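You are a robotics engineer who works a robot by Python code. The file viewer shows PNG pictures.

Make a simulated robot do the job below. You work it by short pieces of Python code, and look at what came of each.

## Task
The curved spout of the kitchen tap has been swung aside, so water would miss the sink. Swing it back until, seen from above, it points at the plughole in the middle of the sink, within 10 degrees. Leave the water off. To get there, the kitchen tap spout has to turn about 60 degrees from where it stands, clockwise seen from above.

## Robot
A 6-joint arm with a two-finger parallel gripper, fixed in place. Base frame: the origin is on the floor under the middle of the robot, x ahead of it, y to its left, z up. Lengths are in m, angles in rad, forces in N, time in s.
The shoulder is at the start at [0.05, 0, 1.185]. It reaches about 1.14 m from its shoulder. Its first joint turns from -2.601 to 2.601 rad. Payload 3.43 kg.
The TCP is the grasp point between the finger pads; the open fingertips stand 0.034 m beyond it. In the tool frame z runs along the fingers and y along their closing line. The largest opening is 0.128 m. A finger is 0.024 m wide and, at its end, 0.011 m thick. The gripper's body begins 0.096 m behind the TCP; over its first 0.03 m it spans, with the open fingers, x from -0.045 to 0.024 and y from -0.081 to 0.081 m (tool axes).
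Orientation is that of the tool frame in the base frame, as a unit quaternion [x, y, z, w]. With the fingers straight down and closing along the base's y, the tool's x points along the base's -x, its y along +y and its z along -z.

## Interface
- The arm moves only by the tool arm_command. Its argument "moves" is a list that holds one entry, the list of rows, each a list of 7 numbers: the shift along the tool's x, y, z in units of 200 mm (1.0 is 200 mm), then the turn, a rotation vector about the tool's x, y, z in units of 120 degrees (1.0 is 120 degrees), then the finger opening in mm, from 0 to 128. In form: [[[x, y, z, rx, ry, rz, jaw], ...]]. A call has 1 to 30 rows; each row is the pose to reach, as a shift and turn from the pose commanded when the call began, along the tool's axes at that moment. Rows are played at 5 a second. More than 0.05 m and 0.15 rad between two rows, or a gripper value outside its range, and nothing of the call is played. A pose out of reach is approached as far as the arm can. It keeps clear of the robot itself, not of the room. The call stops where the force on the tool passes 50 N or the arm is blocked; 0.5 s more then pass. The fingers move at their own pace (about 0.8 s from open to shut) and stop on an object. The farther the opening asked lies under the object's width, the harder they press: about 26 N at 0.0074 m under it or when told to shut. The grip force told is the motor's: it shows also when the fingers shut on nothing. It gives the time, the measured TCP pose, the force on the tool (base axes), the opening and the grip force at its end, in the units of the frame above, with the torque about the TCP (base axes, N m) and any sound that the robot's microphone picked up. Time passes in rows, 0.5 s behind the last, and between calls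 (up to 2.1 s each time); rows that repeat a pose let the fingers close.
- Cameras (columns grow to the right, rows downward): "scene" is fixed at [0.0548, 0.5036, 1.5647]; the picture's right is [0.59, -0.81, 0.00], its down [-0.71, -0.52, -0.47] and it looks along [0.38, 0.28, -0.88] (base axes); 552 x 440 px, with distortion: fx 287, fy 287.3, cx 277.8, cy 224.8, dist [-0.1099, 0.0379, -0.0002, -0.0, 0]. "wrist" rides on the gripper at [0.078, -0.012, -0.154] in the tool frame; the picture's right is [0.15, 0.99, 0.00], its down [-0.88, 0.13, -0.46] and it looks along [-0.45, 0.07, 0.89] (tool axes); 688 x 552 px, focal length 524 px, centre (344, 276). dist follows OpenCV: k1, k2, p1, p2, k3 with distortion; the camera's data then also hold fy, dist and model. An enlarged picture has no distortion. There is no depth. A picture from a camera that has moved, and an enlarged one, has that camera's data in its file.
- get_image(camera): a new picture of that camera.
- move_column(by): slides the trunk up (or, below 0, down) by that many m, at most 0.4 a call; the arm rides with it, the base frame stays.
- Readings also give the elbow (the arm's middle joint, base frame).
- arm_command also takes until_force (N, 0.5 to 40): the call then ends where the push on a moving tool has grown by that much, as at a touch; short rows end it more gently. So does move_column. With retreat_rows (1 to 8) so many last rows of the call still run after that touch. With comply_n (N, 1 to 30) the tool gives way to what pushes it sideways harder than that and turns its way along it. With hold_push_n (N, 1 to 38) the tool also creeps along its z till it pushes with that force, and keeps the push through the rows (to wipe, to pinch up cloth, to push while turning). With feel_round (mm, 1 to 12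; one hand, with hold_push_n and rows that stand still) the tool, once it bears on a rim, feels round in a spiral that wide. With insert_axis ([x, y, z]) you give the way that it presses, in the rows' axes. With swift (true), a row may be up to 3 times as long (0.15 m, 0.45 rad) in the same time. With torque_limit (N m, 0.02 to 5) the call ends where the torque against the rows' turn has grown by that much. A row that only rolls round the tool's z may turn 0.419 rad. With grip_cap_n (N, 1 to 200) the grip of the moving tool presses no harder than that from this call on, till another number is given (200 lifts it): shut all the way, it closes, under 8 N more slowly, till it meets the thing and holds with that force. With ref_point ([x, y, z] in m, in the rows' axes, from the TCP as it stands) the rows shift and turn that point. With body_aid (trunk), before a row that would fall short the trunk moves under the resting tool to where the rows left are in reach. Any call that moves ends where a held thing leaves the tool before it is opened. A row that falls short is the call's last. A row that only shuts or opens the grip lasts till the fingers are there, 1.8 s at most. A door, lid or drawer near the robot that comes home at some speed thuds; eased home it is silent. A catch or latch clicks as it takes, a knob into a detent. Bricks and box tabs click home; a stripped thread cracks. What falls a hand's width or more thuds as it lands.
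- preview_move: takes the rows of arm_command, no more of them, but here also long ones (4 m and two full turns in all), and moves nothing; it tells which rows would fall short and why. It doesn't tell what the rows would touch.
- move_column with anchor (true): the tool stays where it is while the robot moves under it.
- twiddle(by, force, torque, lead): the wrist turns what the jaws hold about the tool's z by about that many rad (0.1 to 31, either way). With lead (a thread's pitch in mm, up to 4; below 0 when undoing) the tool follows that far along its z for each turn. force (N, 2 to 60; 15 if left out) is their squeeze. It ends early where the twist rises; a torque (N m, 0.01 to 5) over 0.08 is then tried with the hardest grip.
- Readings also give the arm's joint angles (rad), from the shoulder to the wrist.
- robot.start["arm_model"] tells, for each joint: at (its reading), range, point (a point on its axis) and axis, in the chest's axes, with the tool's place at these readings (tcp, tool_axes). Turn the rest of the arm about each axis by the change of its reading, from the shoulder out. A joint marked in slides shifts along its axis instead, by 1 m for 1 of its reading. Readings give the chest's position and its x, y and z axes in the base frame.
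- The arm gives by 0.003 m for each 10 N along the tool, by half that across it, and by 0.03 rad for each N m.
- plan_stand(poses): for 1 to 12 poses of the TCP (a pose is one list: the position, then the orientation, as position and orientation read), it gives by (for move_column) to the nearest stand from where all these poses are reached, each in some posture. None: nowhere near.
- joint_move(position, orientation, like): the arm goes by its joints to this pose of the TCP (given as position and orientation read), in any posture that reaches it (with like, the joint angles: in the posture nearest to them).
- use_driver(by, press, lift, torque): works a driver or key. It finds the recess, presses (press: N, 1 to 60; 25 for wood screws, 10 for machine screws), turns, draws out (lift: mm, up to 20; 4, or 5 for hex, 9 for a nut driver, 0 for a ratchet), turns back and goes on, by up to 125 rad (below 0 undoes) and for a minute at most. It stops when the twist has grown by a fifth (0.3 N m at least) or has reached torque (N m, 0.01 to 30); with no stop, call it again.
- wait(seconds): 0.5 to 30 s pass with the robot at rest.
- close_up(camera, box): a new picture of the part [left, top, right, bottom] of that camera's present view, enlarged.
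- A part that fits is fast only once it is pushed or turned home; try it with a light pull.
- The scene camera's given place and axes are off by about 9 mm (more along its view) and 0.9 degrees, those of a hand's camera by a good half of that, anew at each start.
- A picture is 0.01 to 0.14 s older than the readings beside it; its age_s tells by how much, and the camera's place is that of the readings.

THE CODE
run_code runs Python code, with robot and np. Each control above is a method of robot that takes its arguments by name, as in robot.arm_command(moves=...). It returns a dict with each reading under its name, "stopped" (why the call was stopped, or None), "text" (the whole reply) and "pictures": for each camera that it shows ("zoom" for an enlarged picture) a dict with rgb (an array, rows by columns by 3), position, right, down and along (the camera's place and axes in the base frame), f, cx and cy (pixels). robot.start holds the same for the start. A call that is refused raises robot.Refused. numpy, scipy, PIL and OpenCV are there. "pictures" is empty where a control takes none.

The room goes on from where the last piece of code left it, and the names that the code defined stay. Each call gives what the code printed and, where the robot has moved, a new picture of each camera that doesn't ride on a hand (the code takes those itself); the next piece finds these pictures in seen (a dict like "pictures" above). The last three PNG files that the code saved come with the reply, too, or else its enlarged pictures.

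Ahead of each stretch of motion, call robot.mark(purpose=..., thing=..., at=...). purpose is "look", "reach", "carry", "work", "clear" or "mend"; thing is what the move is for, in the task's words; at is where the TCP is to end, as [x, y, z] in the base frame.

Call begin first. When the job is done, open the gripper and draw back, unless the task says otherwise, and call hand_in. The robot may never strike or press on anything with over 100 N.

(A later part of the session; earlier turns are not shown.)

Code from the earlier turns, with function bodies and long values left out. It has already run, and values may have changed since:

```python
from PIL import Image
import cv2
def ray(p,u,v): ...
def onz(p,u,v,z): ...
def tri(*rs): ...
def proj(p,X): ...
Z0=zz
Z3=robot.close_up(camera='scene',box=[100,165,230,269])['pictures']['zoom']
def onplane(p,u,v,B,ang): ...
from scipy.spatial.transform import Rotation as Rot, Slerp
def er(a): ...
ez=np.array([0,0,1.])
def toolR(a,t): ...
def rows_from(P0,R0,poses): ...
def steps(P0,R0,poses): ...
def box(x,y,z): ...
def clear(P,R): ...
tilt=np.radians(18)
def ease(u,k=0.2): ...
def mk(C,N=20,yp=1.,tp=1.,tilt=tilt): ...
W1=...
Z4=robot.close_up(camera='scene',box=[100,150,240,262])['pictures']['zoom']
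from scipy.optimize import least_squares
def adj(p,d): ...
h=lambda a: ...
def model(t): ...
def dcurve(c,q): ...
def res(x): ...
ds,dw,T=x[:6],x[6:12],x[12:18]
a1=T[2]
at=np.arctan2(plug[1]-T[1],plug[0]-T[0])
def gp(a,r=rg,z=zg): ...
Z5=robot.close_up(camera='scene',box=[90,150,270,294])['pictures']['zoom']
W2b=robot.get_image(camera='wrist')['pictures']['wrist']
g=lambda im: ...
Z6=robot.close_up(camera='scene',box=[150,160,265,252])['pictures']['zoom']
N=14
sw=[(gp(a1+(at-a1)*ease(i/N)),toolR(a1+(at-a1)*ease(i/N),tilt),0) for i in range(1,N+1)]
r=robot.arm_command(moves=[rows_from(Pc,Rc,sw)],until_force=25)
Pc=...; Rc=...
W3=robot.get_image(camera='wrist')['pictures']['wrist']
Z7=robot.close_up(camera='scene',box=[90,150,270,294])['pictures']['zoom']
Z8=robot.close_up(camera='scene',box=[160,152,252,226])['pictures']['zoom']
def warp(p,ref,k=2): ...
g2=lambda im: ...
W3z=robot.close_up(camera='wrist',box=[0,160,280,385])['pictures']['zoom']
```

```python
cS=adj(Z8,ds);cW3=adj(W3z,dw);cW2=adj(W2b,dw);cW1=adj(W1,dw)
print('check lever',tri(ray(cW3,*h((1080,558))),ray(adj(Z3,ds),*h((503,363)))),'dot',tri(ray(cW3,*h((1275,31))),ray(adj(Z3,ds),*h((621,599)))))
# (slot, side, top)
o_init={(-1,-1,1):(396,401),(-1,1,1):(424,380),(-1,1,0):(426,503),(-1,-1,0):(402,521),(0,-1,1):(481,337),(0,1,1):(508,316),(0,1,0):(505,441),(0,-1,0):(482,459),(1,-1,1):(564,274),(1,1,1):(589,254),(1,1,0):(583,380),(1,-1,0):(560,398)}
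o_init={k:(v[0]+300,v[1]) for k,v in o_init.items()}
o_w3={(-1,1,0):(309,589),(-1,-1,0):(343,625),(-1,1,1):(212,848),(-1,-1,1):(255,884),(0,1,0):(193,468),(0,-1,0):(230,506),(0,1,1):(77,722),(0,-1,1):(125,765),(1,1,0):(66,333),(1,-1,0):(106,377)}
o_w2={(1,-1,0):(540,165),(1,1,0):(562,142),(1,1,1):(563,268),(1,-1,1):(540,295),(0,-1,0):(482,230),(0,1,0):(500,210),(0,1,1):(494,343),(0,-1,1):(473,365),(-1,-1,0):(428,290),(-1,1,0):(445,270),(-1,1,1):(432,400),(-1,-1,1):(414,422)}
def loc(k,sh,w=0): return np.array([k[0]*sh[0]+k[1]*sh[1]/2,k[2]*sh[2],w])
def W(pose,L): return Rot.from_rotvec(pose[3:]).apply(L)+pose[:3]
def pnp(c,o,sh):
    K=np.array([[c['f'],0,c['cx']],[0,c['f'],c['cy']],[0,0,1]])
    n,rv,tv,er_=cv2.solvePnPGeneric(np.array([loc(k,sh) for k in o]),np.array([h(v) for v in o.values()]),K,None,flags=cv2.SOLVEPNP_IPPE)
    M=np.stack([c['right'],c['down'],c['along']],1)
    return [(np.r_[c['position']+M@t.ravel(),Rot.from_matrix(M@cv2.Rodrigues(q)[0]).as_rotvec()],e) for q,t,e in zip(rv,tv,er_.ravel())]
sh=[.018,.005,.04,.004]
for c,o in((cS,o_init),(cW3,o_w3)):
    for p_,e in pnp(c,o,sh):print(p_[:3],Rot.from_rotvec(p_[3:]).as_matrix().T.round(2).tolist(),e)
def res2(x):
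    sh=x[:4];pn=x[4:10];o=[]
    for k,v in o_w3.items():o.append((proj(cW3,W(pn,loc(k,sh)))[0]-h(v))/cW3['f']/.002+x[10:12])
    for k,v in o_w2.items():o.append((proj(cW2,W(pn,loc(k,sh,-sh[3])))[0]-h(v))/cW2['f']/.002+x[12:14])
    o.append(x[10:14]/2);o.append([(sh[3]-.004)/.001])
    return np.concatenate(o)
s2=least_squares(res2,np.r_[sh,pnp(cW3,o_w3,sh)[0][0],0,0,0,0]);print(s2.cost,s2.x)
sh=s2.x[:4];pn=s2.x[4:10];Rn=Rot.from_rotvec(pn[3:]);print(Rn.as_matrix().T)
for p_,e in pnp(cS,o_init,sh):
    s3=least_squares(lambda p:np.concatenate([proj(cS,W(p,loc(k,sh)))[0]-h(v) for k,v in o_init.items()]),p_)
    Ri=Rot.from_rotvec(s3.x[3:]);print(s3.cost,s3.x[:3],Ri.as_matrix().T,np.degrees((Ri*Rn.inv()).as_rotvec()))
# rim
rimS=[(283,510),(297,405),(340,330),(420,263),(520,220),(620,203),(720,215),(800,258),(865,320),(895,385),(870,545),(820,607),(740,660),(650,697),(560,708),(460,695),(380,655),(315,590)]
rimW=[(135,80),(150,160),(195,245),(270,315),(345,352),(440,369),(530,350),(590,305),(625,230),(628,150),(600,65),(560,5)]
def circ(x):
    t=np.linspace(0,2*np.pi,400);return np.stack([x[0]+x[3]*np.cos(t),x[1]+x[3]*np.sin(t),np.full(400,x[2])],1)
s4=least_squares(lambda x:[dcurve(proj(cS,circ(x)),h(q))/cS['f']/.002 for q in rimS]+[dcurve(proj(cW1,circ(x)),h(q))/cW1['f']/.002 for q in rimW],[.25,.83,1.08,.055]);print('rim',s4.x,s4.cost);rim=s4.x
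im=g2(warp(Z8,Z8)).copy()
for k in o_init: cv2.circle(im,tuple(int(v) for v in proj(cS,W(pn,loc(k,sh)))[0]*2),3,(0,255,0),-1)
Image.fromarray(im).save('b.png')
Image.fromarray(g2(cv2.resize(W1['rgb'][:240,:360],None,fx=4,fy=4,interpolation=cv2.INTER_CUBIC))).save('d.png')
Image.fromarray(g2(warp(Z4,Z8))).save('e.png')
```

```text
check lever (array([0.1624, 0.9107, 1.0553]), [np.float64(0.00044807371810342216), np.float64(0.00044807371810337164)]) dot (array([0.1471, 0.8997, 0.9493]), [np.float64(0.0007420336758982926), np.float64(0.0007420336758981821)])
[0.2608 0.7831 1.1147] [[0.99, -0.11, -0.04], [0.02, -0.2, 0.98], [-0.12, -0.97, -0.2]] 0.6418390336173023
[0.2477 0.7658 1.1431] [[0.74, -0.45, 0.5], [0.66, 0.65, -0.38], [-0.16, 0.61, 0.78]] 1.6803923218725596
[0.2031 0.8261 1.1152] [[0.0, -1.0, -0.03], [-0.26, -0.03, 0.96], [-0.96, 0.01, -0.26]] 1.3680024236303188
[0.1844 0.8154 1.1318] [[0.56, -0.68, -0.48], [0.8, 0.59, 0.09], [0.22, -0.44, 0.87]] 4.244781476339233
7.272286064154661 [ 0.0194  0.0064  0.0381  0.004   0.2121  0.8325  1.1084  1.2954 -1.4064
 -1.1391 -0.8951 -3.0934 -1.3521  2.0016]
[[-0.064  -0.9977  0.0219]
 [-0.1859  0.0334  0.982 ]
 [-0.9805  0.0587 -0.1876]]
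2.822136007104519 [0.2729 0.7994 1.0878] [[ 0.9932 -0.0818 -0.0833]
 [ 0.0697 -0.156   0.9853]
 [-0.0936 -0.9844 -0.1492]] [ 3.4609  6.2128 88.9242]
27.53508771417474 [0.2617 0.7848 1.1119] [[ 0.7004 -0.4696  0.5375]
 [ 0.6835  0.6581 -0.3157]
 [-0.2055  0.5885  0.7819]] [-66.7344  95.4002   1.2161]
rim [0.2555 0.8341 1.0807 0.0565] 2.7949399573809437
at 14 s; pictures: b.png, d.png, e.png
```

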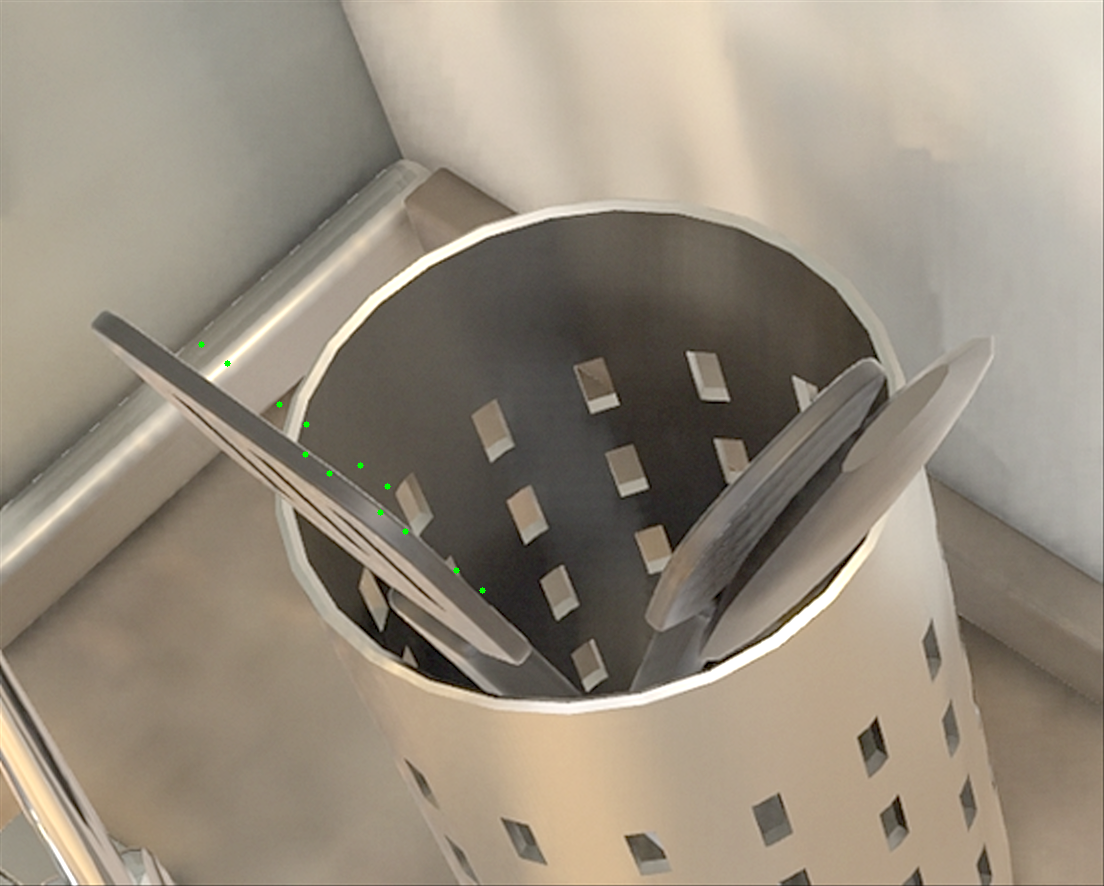

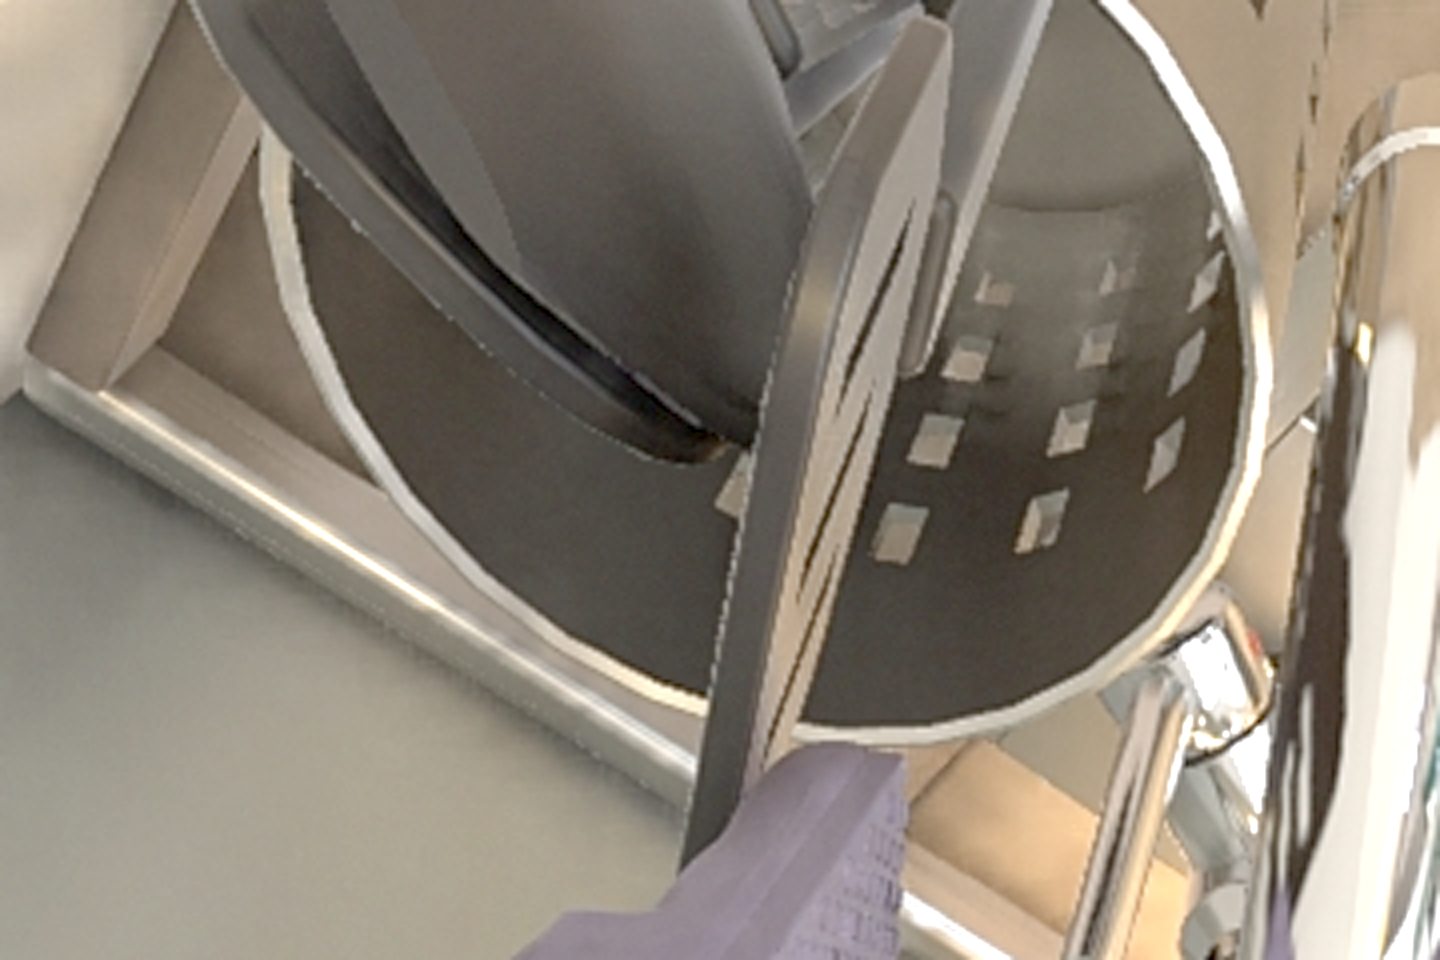

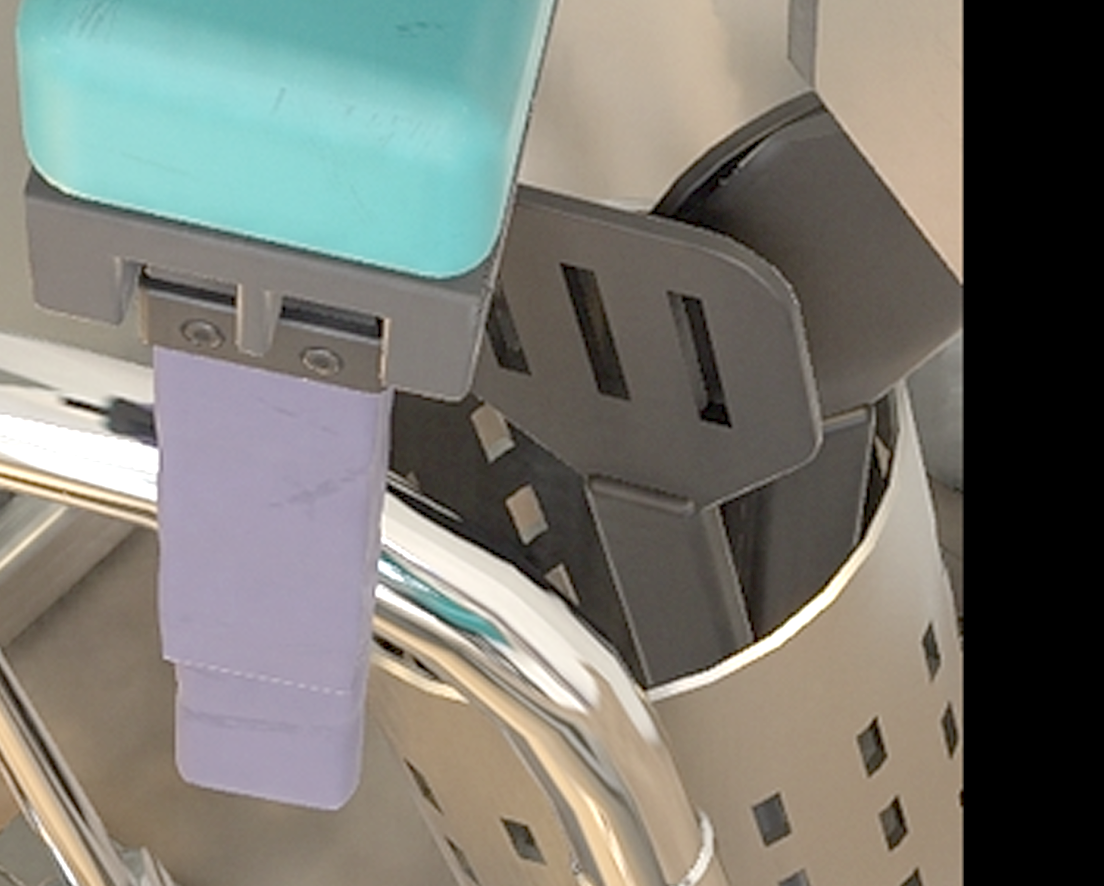

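```python
from scipy.spatial import cKDTree
def envpts(p,c,Tm,k=3):
    m=model(Tm);m=np.stack([np.interp(np.linspace(0,len(m)-1,4000),np.arange(len(m)),m[:,i]) for i in range(3)],1)
    tr=cKDTree(m);im=cv2.resize(p['rgb'],None,fx=k,fy=k,interpolation=cv2.INTER_LINEAR)
    mask=np.zeros(im.shape[:2],np.uint8)
    for q in proj(c,m[1100:3500:10])*k: cv2.circle(mask,(int(q[0]),int(q[1])),40*k,1,-1)
    vv,uu=np.nonzero(mask)
    d=c['along']+((uu/k-c['cx'])/c['f'])[:,None]*c['right']+((vv/k-c['cy'])/c['f'])[:,None]*c['down'];d/=np.linalg.norm(d,axis=1,keepdims=True)
    t=np.full(len(d),.45)
    for i in range(22):
        Q=c['position']+d*t[:,None];dist,idx=tr.query(Q,workers=-1);t+=np.minimum(dist-.012,.03)
    hit=np.abs(dist-.012)<2e-4
    n=(Q-m[idx])/dist[:,None];rf=d-2*(d*n).sum(1)[:,None]*n
    return Q[hit],rf[hit],im[vv[hit],uu[hit]]
Q,rf,col=envpts(Z3,adj(Z3,ds),T,2)
e=np.zeros((800,800,3),np.uint8)
zen=np.degrees(np.arccos(rf[:,2]));az=np.arctan2(rf[:,1],rf[:,0])
xy=np.stack([400+zen*4*np.cos(az),400-zen*4*np.sin(az)],1)
gy,gx=np.mgrid[:800,:800];dd,ii=cKDTree(xy).query(np.stack([gx.ravel(),gy.ravel()],1))
e=col[ii].reshape(800,800,3).copy()
for z_ in (30,60,90):cv2.circle(e,(400,400),z_*4,(255,0,0),1)
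Image.fromarray(e).save('env.png')
```

```text
at 14 s; pictures: env.png
```

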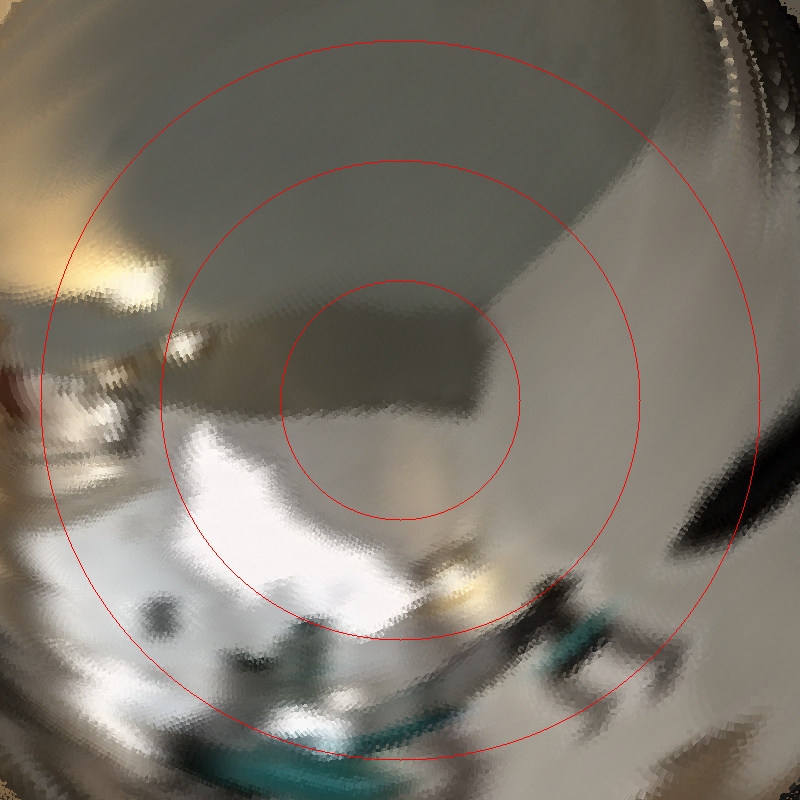

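```python
def leanR(phi,l):
    # closing line along azimuth phi; wrist leaning by l toward phi; camera on the phi-90deg side
    z=-np.sin(l)*er(phi)-np.cos(l)*ez;x=er(phi-np.pi/2)
    return Rot.from_matrix(np.stack([x,np.cross(z,x),z],1))
for zt in (1.15,1.17,1.19): print(onz(cS,*h((992,340)),zt),onz(cS,*h((875,365)),zt),onz(cS,*h((100,315)),zt))
Pup=Pc+np.array([0.002,-0.022,0.066])
p1=[(Pc,Rc,60)]+[(Pc+(Pup-Pc)*u,Rc,60) for u in (.2,.6,1)]
Ph=np.array([0.25,0.775,1.255]);Rh=leanR(np.radians(-75),np.radians(12))
sl=Slerp([0,1],Rot.concatenate([Rc,Rh]));N=10
p2=[(Pup+(Ph-Pup)*ease(i/N)+np.array([0,-.015,.008])*np.sin(np.pi*ease(i/N)),sl(min(1,ease(i/N))),60) for i in range(1,N+1)]
t=robot.preview_move(moves=[rows_from(Pc,Rc,p1+p2)])['text'];print(t,steps(Pc,Rc,p1+p2),np.array([clear(P,R) for P,R,_ in p1+p2]))
if t.startswith('every row'):
    robot.mark(purpose='clear',thing='kitchen tap spout',at=[float(v) for v in Pup])
    r=robot.arm_command(moves=[rows_from(Pc,Rc,p1)]);print(r['text']);Pc=Pup
    if not r['stopped']:
        robot.mark(purpose='mend',thing='utensils in the holder beside the tap',at=[float(v) for v in Ph])
        r=robot.arm_command(moves=[rows_from(Pc,Rc,p2)]);print(r['text']);Pc,Rc=Ph,Rh
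    W4=robot.get_image(camera='wrist')['pictures']['wrist']
    Image.fromarray(g2(cv2.resize(W4['rgb'],None,fx=2,fy=2,interpolation=cv2.INTER_CUBIC))).save('w4.png')
```

```text
[0.2799 0.75   1.15  ] [0.2651 0.762  1.15  ] [0.1994 0.87   1.15  ]
[0.2693 0.7384 1.17  ] [0.2552 0.7499 1.17  ] [0.1925 0.8528 1.17  ]
[0.2587 0.7269 1.19  ] [0.2452 0.7377 1.19  ] [0.1856 0.8357 1.19  ]
every row is in reach (np.float64(0.027839540226088495), 0.10840035368299356) [[0.221 0.385 1.47  1.145]
 [0.221 0.385 1.483 1.158]
 [0.22  0.384 1.51  1.185]
 [0.219 0.383 1.536 1.211]
 [0.212 0.376 1.537 1.211]
 [0.191 0.355 1.542 1.212]
 [0.165 0.329 1.547 1.213]
 [0.139 0.303 1.551 1.213]
 [0.114 0.278 1.553 1.213]
 [0.09  0.254 1.554 1.212]
 [0.067 0.231 1.554 1.21 ]
 [0.043 0.207 1.552 1.207]
 [0.025 0.189 1.551 1.206]
 [0.019 0.183 1.55  1.205]]
time: 16.4
position: [0.042, 0.7979, 1.2464]
orientation: [-0.509, 0.846, 0.083, 0.135]
ft_force: [0.9, -0.8, 0.0]
torque: [0.0, 0.02, 0.01]
grip_width: 0.0598
finger_force: 0.2
joint angles: [-1.63, 1.955, 0.0, 0.267, -0.162, -1.676, 0.506]
elbow: [0.0154, 0.638, 1.4404]
joints allow a turn about the tool's z of: [2.443, -3.491]
trunk travel left (down, up): [-0.66, 0.05]
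chest position: [-0.0009, 0.0006, 1.186]
chest axes: [[1.0, 0.0, 0.0002], [0.0, 1.0, -0.0002], [-0.0002, 0.0002, 1.0]]
time: 18.9
position: [0.2508, 0.7738, 1.2549]
orientation: [-0.13, 0.986, 0.104, -0.015]
ft_force: [-0.3, -0.7, 0.3]
torque: [-0.02, 0.02, 0.01]
grip_width: 0.0598
finger_force: 0.0
joint angles: [-1.285, 1.96, 0.0, 0.297, 0.113, -1.782, 1.056]
elbow: [0.2355, 0.6345, 1.4582]
joints allow a turn about the tool's z of: [1.92, -4.014]
trunk travel left (down, up): [-0.66, 0.05]
chest position: [-0.0008, 0.0005, 1.186]
chest axes: [[1.0, 0.0, 0.0002], [0.0, 1.0, -0.0001], [-0.0002, 0.0001, 1.0]]
at 19 s; pictures: scene, w4.png
```

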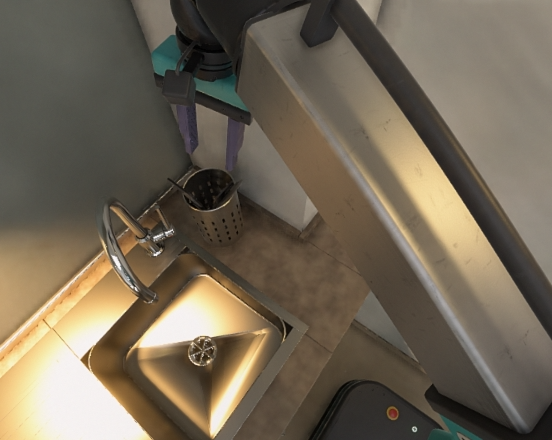

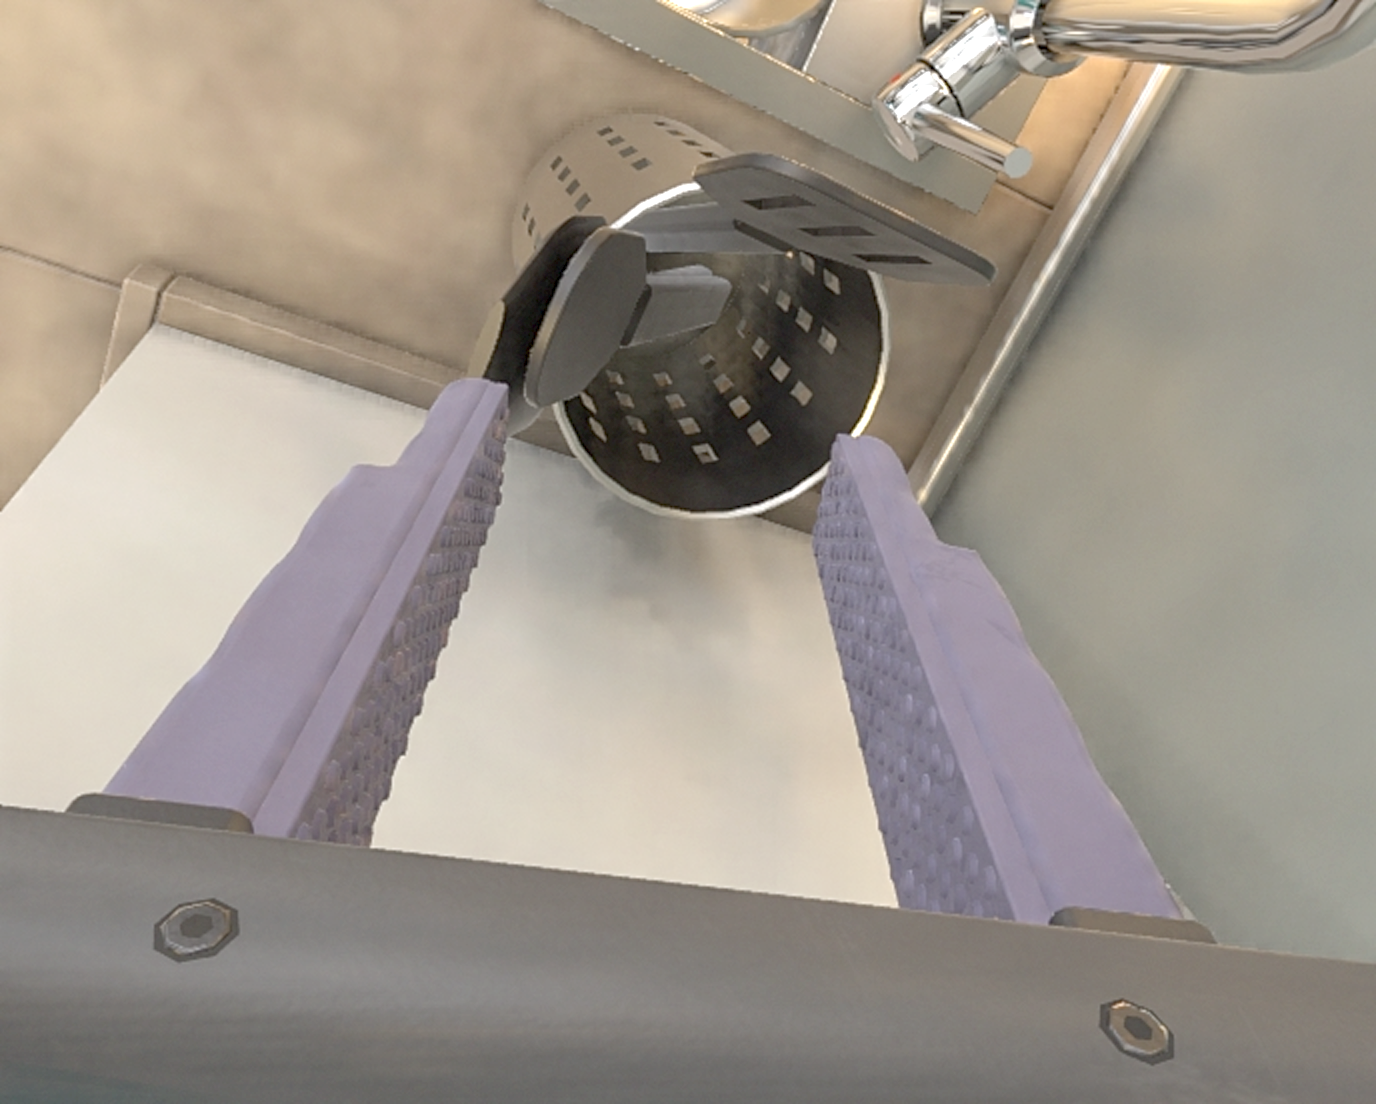

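```python
up=lambda im,k=2:cv2.resize(im,None,fx=k,fy=k,interpolation=cv2.INTER_CUBIC)
W4z=robot.close_up(camera='wrist',box=[220,50,510,283])['pictures']['zoom']
Image.fromarray(g2(up(W4z['rgb']))).save('w4z.png')
W4y=robot.close_up(camera='wrist',box=[225,85,405,229])['pictures']['zoom']
g3=lambda im:(255*np.clip(im/110.,0,1)**0.6).astype(np.uint8)
Image.fromarray(g3(up(W4y['rgb']))).save('w4y.png')
Z9=robot.close_up(camera='scene',box=[60,180,300,372])['pictures']['zoom']
im=up(Z9['rgb'])
for da,c in((0,(0,255,0)),(10,(255,0,0)),(-10,(255,0,0))):
    T2=T.copy();T2[2]=at+np.radians(da)
    for q in proj(adj(Z9,ds),model(T2)[::8])*2: cv2.circle(im,tuple(int(v) for v in q),2,c,-1)
Image.fromarray(im).save('z9.png')
```

```text
at 19 s; pictures: w4z.png, w4y.png, z9.png
```

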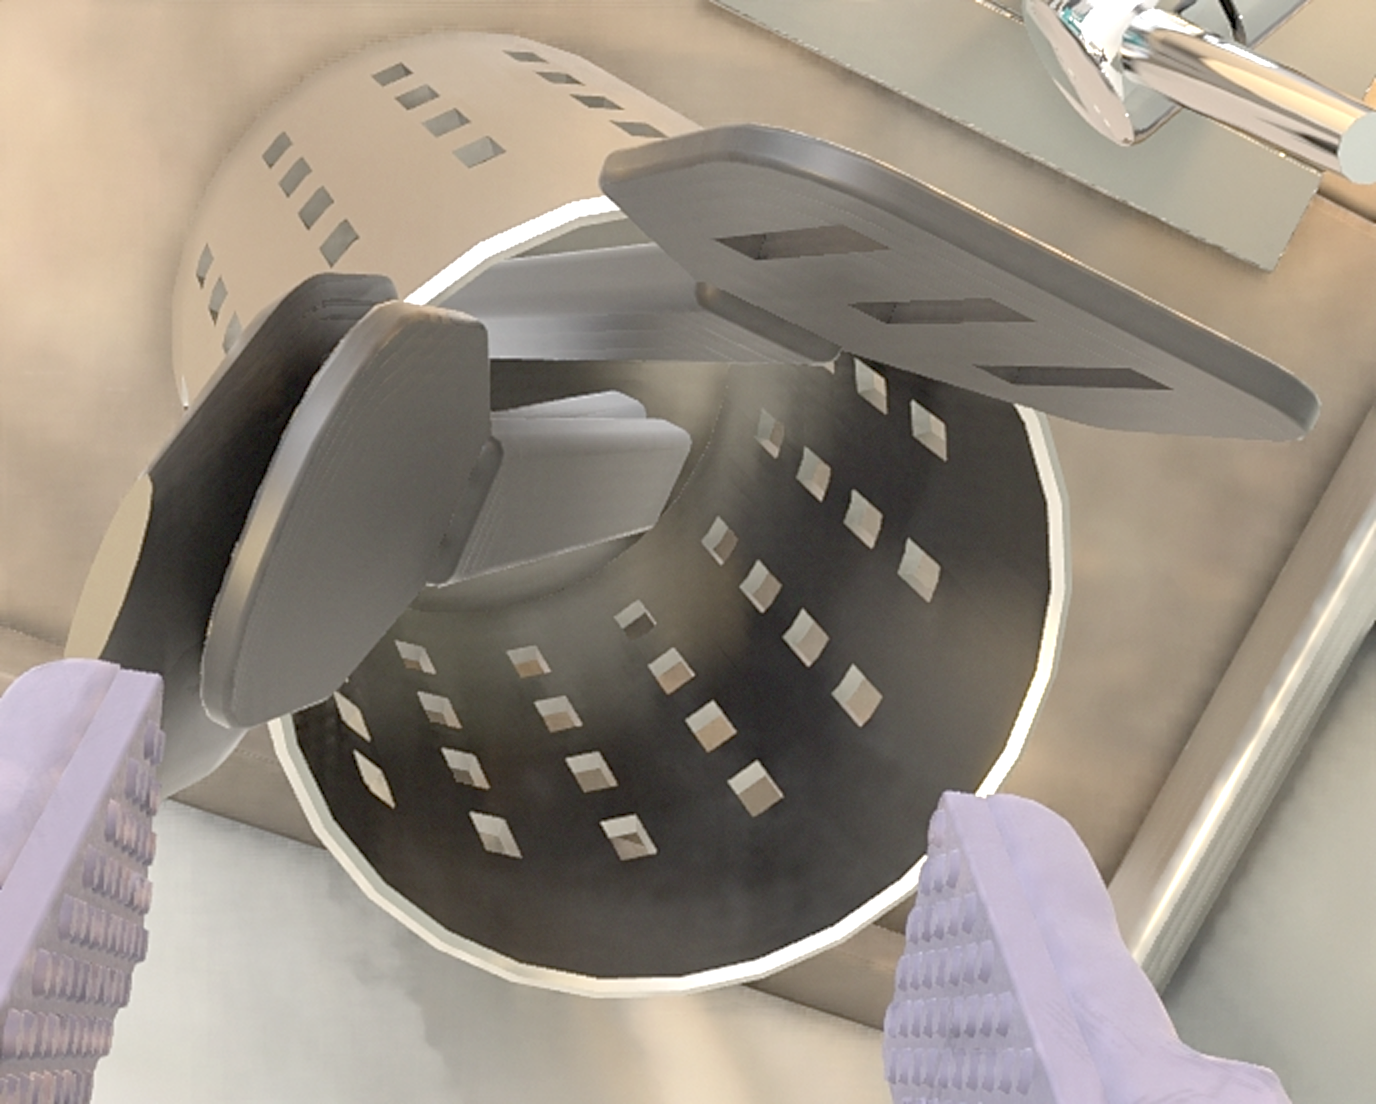

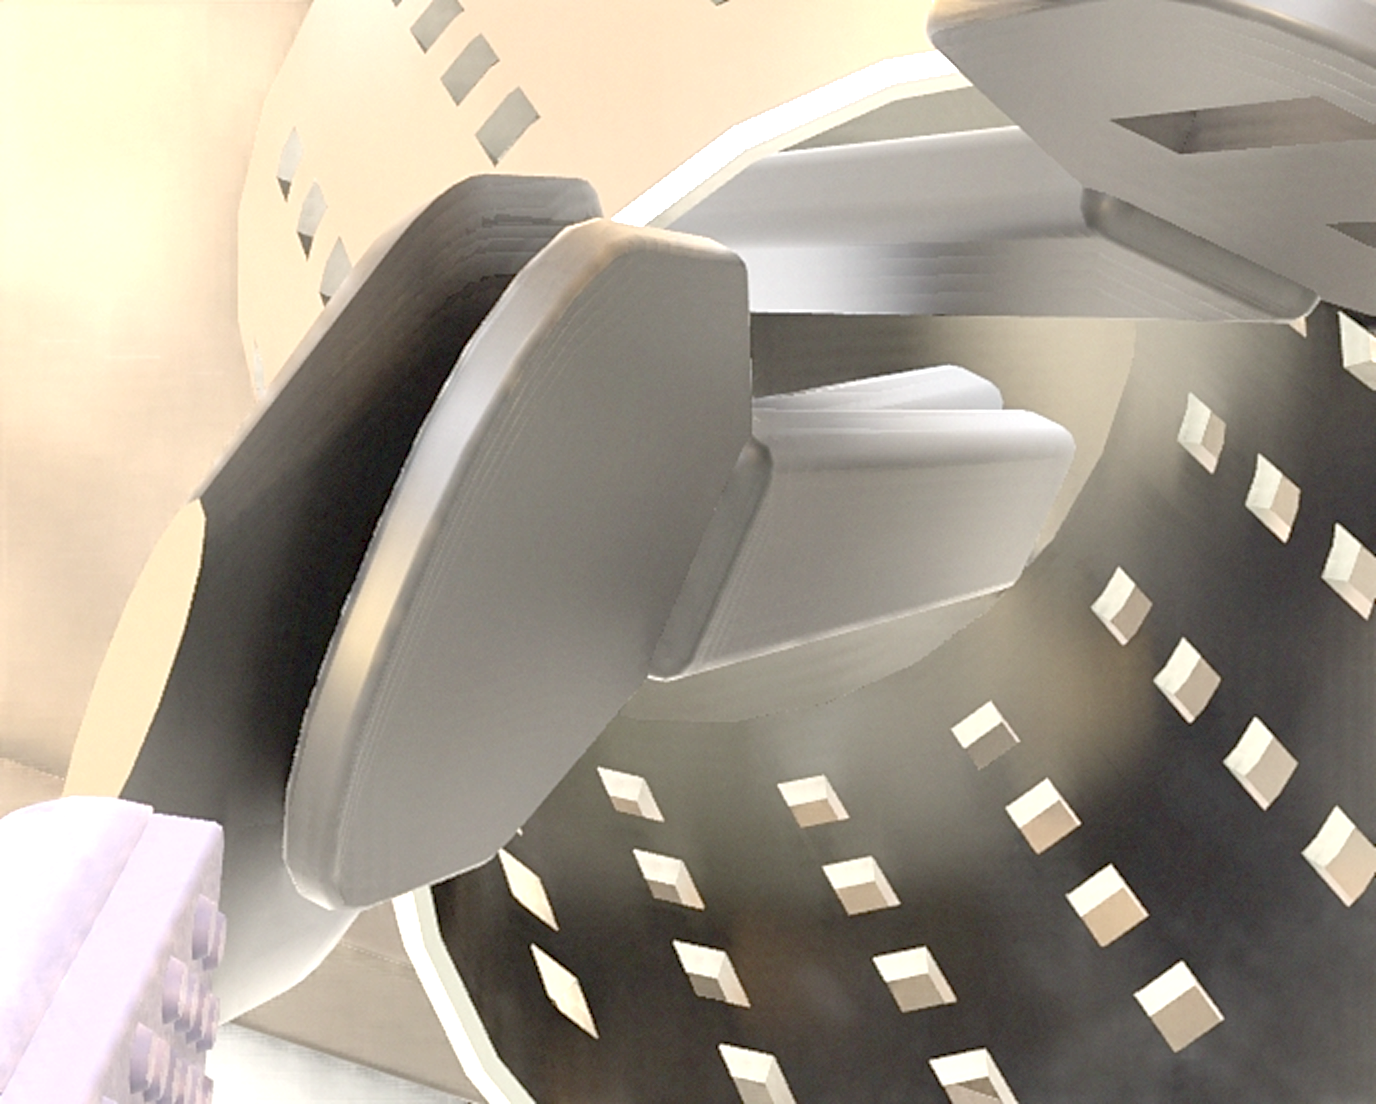

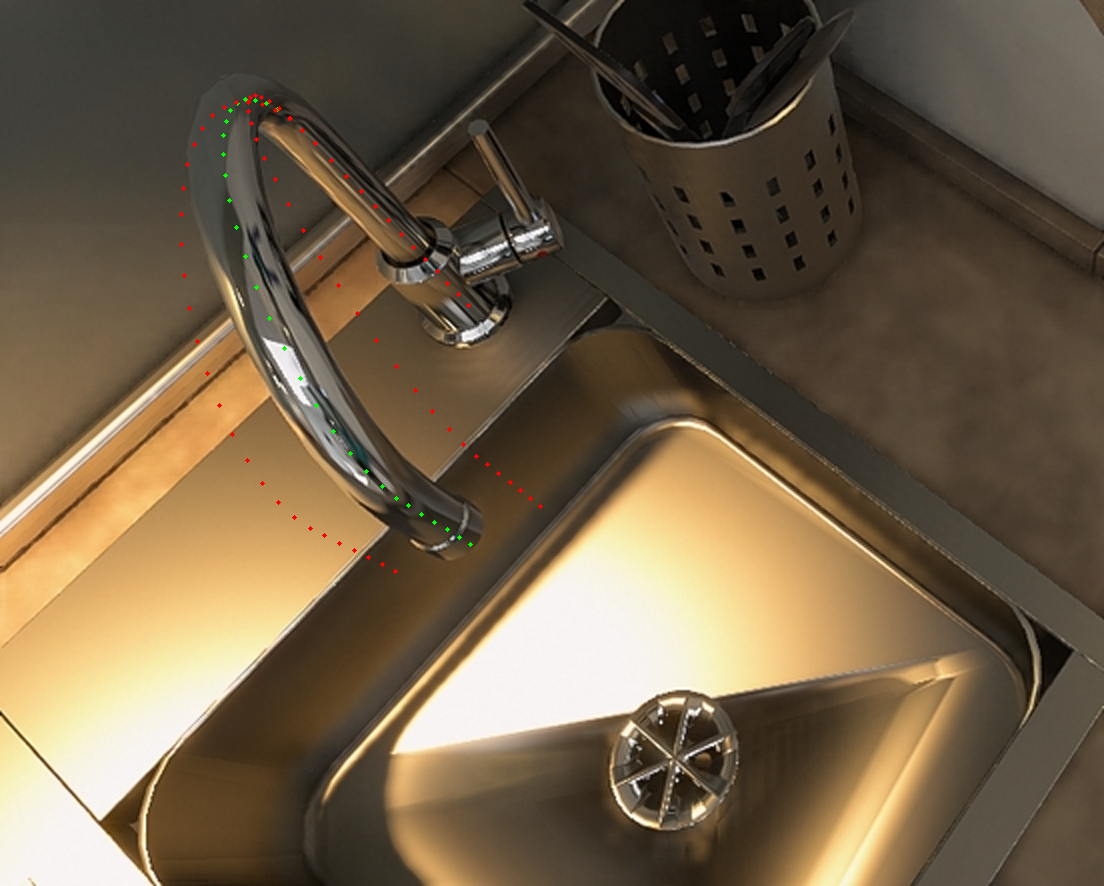

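```python
c4=adj(W4z,dw);c4y=adj(W4y,dw)
o_w4={(1,1,0):(714,240),(1,-1,0):(757,261),(1,1,1):(843,224),(1,-1,1):(890,248),(0,1,0):(849,303),(0,-1,0):(890,324),(0,1,1):(990,297),(0,-1,1):(1036,321),(-1,1,0):(974,365),(-1,-1,0):(1014,384),(-1,1,1):(1130,368),(-1,-1,1):(1175,390)}
def res2(x):
    sh=x[:4];pn=x[4:10];o=[]
    for k,v in o_w3.items():o.append((proj(cW3,W(pn,loc(k,sh)))[0]-h(v))/cW3['f']/.001+x[10:12])
    for k,v in o_w4.items():o.append((proj(c4,W(pn,loc(k,sh,-sh[3])))[0]-h(v))/c4['f']/.001+x[12:14])
    o.append((proj(cS,W(pn,loc((1,1,0),sh)))[0]-h((445,610)))/cS['f']/.004)
    o.append(x[10:14]/4);o.append([(sh[3]-.004)/.001])
    return np.concatenate(o)
s2=least_squares(res2,np.r_[sh,pn,0,0,0,0]);print(s2.cost,s2.x)
sh=s2.x[:4];pn=s2.x[4:10];Rn=Rot.from_rotvec(pn[3:]);print(Rn.as_matrix().T)
s3=least_squares(lambda p:np.concatenate([proj(cS,W(p,loc(k,sh)))[0]-h(v) for k,v in o_init.items()]),pnp(cS,o_init,sh)[0][0])
pi_=s3.x;Ri=Rot.from_rotvec(pi_[3:]);print('init',s3.cost,pi_[:3],Ri.as_matrix().T,np.degrees((Ri*Rn.inv()).as_rotvec()))
def onloc(c,q,pose,w=0):
    o,d=ray(c,*h(q));R=Rot.from_rotvec(pose[3:]);o=R.inv().apply(o-pose[:3]);d=R.inv().apply(d);return o+d*(w-o[2])/d[2]
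print('outline',[onloc(cW3,q,pn) for q in [(217,235),(350,390),(425,700),(345,995),(250,1020),(0,815)]])
print('outline init',[onloc(cS,q,pi_) for q in [(755,575),(845,507),(630,577),(625,420),(670,345),(915,183),(950,195),(942,345)]])
print('lever',tri(ray(adj(W4,dw),*h((1018,161))),ray(adj(Z3,ds),*h((503,363)))))
print('B corners',tri(ray(c4y,*h((745,262))),ray(cS,*h((655,628)))),tri(ray(c4y,*h((320,900))),ray(cS,*h((875,365)))))
print('B foot',onz(c4y,*h((1072,440)),.912),onz(c4y,*h((1022,580)),.912),'A foot',onz(c4y,*h((1000,395)),.912))
for z_ in (1.08,1.09,1.1):print('B neck',onz(c4y,*h((770,452)),z_),onz(c4y,*h((675,680)),z_))
print('A top',tri(ray(c4y,*h((198,500))),ray(cS,*h((845,470)))))
print('rim4',[np.hypot(*(onz(c4,*h(q),rim[2])-rim[:3])[:2]) for q in [(1060,520),(640,987),(280,740),(480,250)]])
```

```text
4.114574748007245 [ 0.0179  0.0057  0.0376  0.0038  0.2     0.8247  1.1186  1.3622 -1.4003
 -1.1162  0.1463 -2.6799  2.811   0.5309]
[[-0.0314 -0.9995 -0.0048]
 [-0.2275  0.0025  0.9738]
 [-0.9733  0.0316 -0.2274]]
init 1.4635615027929365 [0.2581 0.7794 1.1207] [[ 0.9934 -0.0984 -0.0594]
 [ 0.0409 -0.1803  0.9828]
 [-0.1074 -0.9787 -0.1751]] [ 0.3802  4.789  86.1938]
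outline [array([ 0.0115, -0.0318,  0.    ]), array([-0.011 , -0.0315,  0.    ]), array([-0.0343, -0.0023,  0.    ]), array([-0.0352,  0.0397,  0.    ]), array([-0.0252,  0.0504,  0.    ]), array([0.0064, 0.0513, 0.    ])]
outline init [array([-0.0091, -0.0324,  0.    ]), array([ 0.0126, -0.0337,  0.    ]), array([-0.0363,  0.0001, -0.    ]), array([-0.0348,  0.0472,  0.    ]), array([-0.0253,  0.0582,  0.    ]), array([0.0257, 0.0524, 0.    ]), array([0.034 , 0.0414, 0.    ]), array([ 0.0349, -0.0037,  0.    ])]
lever (array([0.1599, 0.9033, 1.0661]), [np.float64(0.00043594253826076065), np.float64(0.00043594253826084874)])
B corners (array([0.2251, 0.7887, 1.0978]), [np.float64(0.001231153161081375), np.float64(0.0012311531610812501)]) (array([0.2692, 0.7679, 1.1405]), [np.float64(0.0006134820948200937), np.float64(0.0006134820948202343)])
B foot [0.2534 0.8816 0.912 ] [0.272 0.883 0.912] A foot [0.2516 0.8705 0.912 ]
B neck [0.2397 0.8014 1.08  ] [0.2601 0.8013 1.08  ]
B neck [0.238  0.7988 1.09  ] [0.2577 0.7987 1.09  ]
B neck [0.2362 0.7961 1.1   ] [0.2554 0.796  1.1   ]
A top (array([0.2426, 0.7488, 1.157 ]), [np.float64(0.0009962243433852772), np.float64(0.0009962243433852464)])
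rim4 [np.float64(0.05702426830686043), np.float64(0.05407007634323029), np.float64(0.05603571863641818), np.float64(0.05872032274223649)]
at 19 s; pictures: none, as the robot has not moved
```

```python
G=Rot.from_matrix(np.array([[-1,0,0],[0,0,-1],[0,-1,0]]).T)  # tool axes in spatula frame
print(np.linalg.det(G.as_matrix()))
gl=np.array([-0.010,0.058,-0.002])
off=Rot.from_rotvec([0,np.radians(10),0])
Rsp=Rn*off;Osp=W(pn,[0,0,-.002]);gl[2]=0
Pg2=Osp+Rsp.apply(gl);Rg2=Rsp*G
Pp2=Osp+Rsp.apply(gl+[0,.048,0])
sl=Slerp([0,1],Rot.concatenate([Rc,Rg2]));N=14
ps=[]
for i in range(1,N+1):
    u=min(1,ease(i/N));P=Pc+(Pp2-Pc)*u;P[2]=Pc[2]+(Pp2[2]-Pc[2])*u**3
    ps.append((P,sl(u),60-24*u))
t=robot.preview_move(moves=[rows_from(Pc,Rc,ps+[(Pg2,Rg2,36)])])['text'];print(t,steps(Pc,Rc,ps),Pg2,Pp2,np.array([clear(P,R) for P,R,_ in ps]))
if t.startswith('every row'):
    robot.mark(purpose='mend',thing='spatula in the holder beside the tap',at=[float(v) for v in Pp2])
    r=robot.arm_command(moves=[rows_from(Pc,Rc,ps)]);print(r['text']);Pc,Rc=Pp2,Rg2
    W5=robot.get_image(camera='wrist')['pictures']['wrist']
    im=g2(up(W5['rgb'])).copy()
    for k in o_init: cv2.circle(im,tuple(int(v) for v in proj(adj(W5,dw),W(pn,loc(k,sh)))[0]*2),3,(0,255,0),-1)
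    for u in (-.025,0,.025): cv2.circle(im,tuple(int(v) for v in proj(adj(W5,dw),W(pn,[u,.052,-.002]))[0]*2),3,(255,0,0),-1)
    Image.fromarray(im).save('w5.png')
```

```text
0.9999999999999993
every row is in reach (np.float64(0.010293072736648059), 0.15124816257885218) [0.1874 0.8347 1.1752] [0.1764 0.8348 1.2219] [[0.023 0.187 1.55  1.205]
 [0.036 0.2   1.55  1.205]
 [0.049 0.213 1.55  1.205]
 [0.058 0.222 1.55  1.205]
 [0.057 0.221 1.549 1.204]
 [0.058 0.222 1.548 1.203]
 [0.059 0.223 1.546 1.201]
 [0.063 0.227 1.543 1.198]
 [0.068 0.232 1.539 1.194]
 [0.07  0.234 1.534 1.189]
 [0.072 0.236 1.528 1.183]
 [0.076 0.24  1.522 1.177]
 [0.079 0.243 1.517 1.172]
 [0.08  0.244 1.516 1.17 ]]
Traceback (most recent call last):
  File "code19", line 17, in <module>
    r=robot.arm_command(moves=[rows_from(Pc,Rc,ps)]);print(r['text']);Pc,Rc=Pp2,Rg2
Refused: row 4 steps farther than a row can; nothing moved
at 19 s; pictures: scene
```

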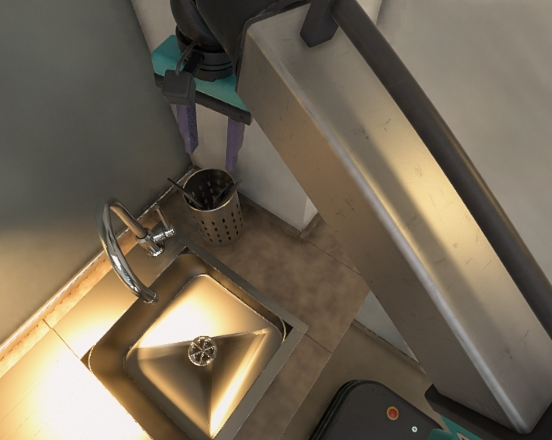

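```python
N=15;ps=[]
for i in range(1,N+1):
    u=min(1,ease(i/N));P=Pc+(Pp2-Pc)*u;P[2]=Pc[2]+(Pp2[2]-Pc[2])*u**3
    ps.append((P,sl(u),60-24*u))
robot.mark(purpose='mend',thing='spatula in the holder beside the tap',at=[float(v) for v in Pp2])
r=robot.arm_command(moves=[rows_from(Pc,Rc,ps)]);print(r['text']);Pc,Rc=Pp2,Rg2
W5=robot.get_image(camera='wrist')['pictures']['wrist']
im=g2(up(W5['rgb'])).copy()
for k in o_init: cv2.circle(im,tuple(int(v) for v in proj(adj(W5,dw),W(pn,loc(k,sh)))[0]*2),3,(0,255,0),-1)
for u in (-.025,0,.025): cv2.circle(im,tuple(int(v) for v in proj(adj(W5,dw),W(pn,[u,.052,-.002]))[0]*2),3,(255,0,0),-1)
for q in proj(adj(W5,dw),circ(rim)[::10])*2: cv2.circle(im,tuple(int(v) for v in q),2,(0,0,255),-1)
Image.fromarray(im).save('w5.png')
Z10=robot.close_up(camera='scene',box=[130,130,270,242])['pictures']['zoom']
Image.fromarray(g2(up(Z10['rgb']))).save('z10.png')
```

```text
time: 22.1
position: [0.1749, 0.8328, 1.2203]
orientation: [0.65, 0.752, 0.075, 0.085]
ft_force: [0.2, 1.1, 0.2]
torque: [0.01, -0.03, 0.05]
grip_width: 0.0369
finger_force: 0.0
joint angles: [-1.487, 1.89, 0.0, 0.361, -0.237, -1.862, 2.84]
elbow: [0.1128, 0.7369, 1.4281]
joints allow a turn about the tool's z of: [0.175, -2.094]
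trunk travel left (down, up): [-0.66, 0.05]
chest position: [-0.0008, 0.0005, 1.186]
chest axes: [[1.0, 0.0, 0.0002], [0.0, 1.0, -0.0001], [-0.0002, 0.0001, 1.0]]
at 22 s; pictures: scene, w5.png, z10.png
```

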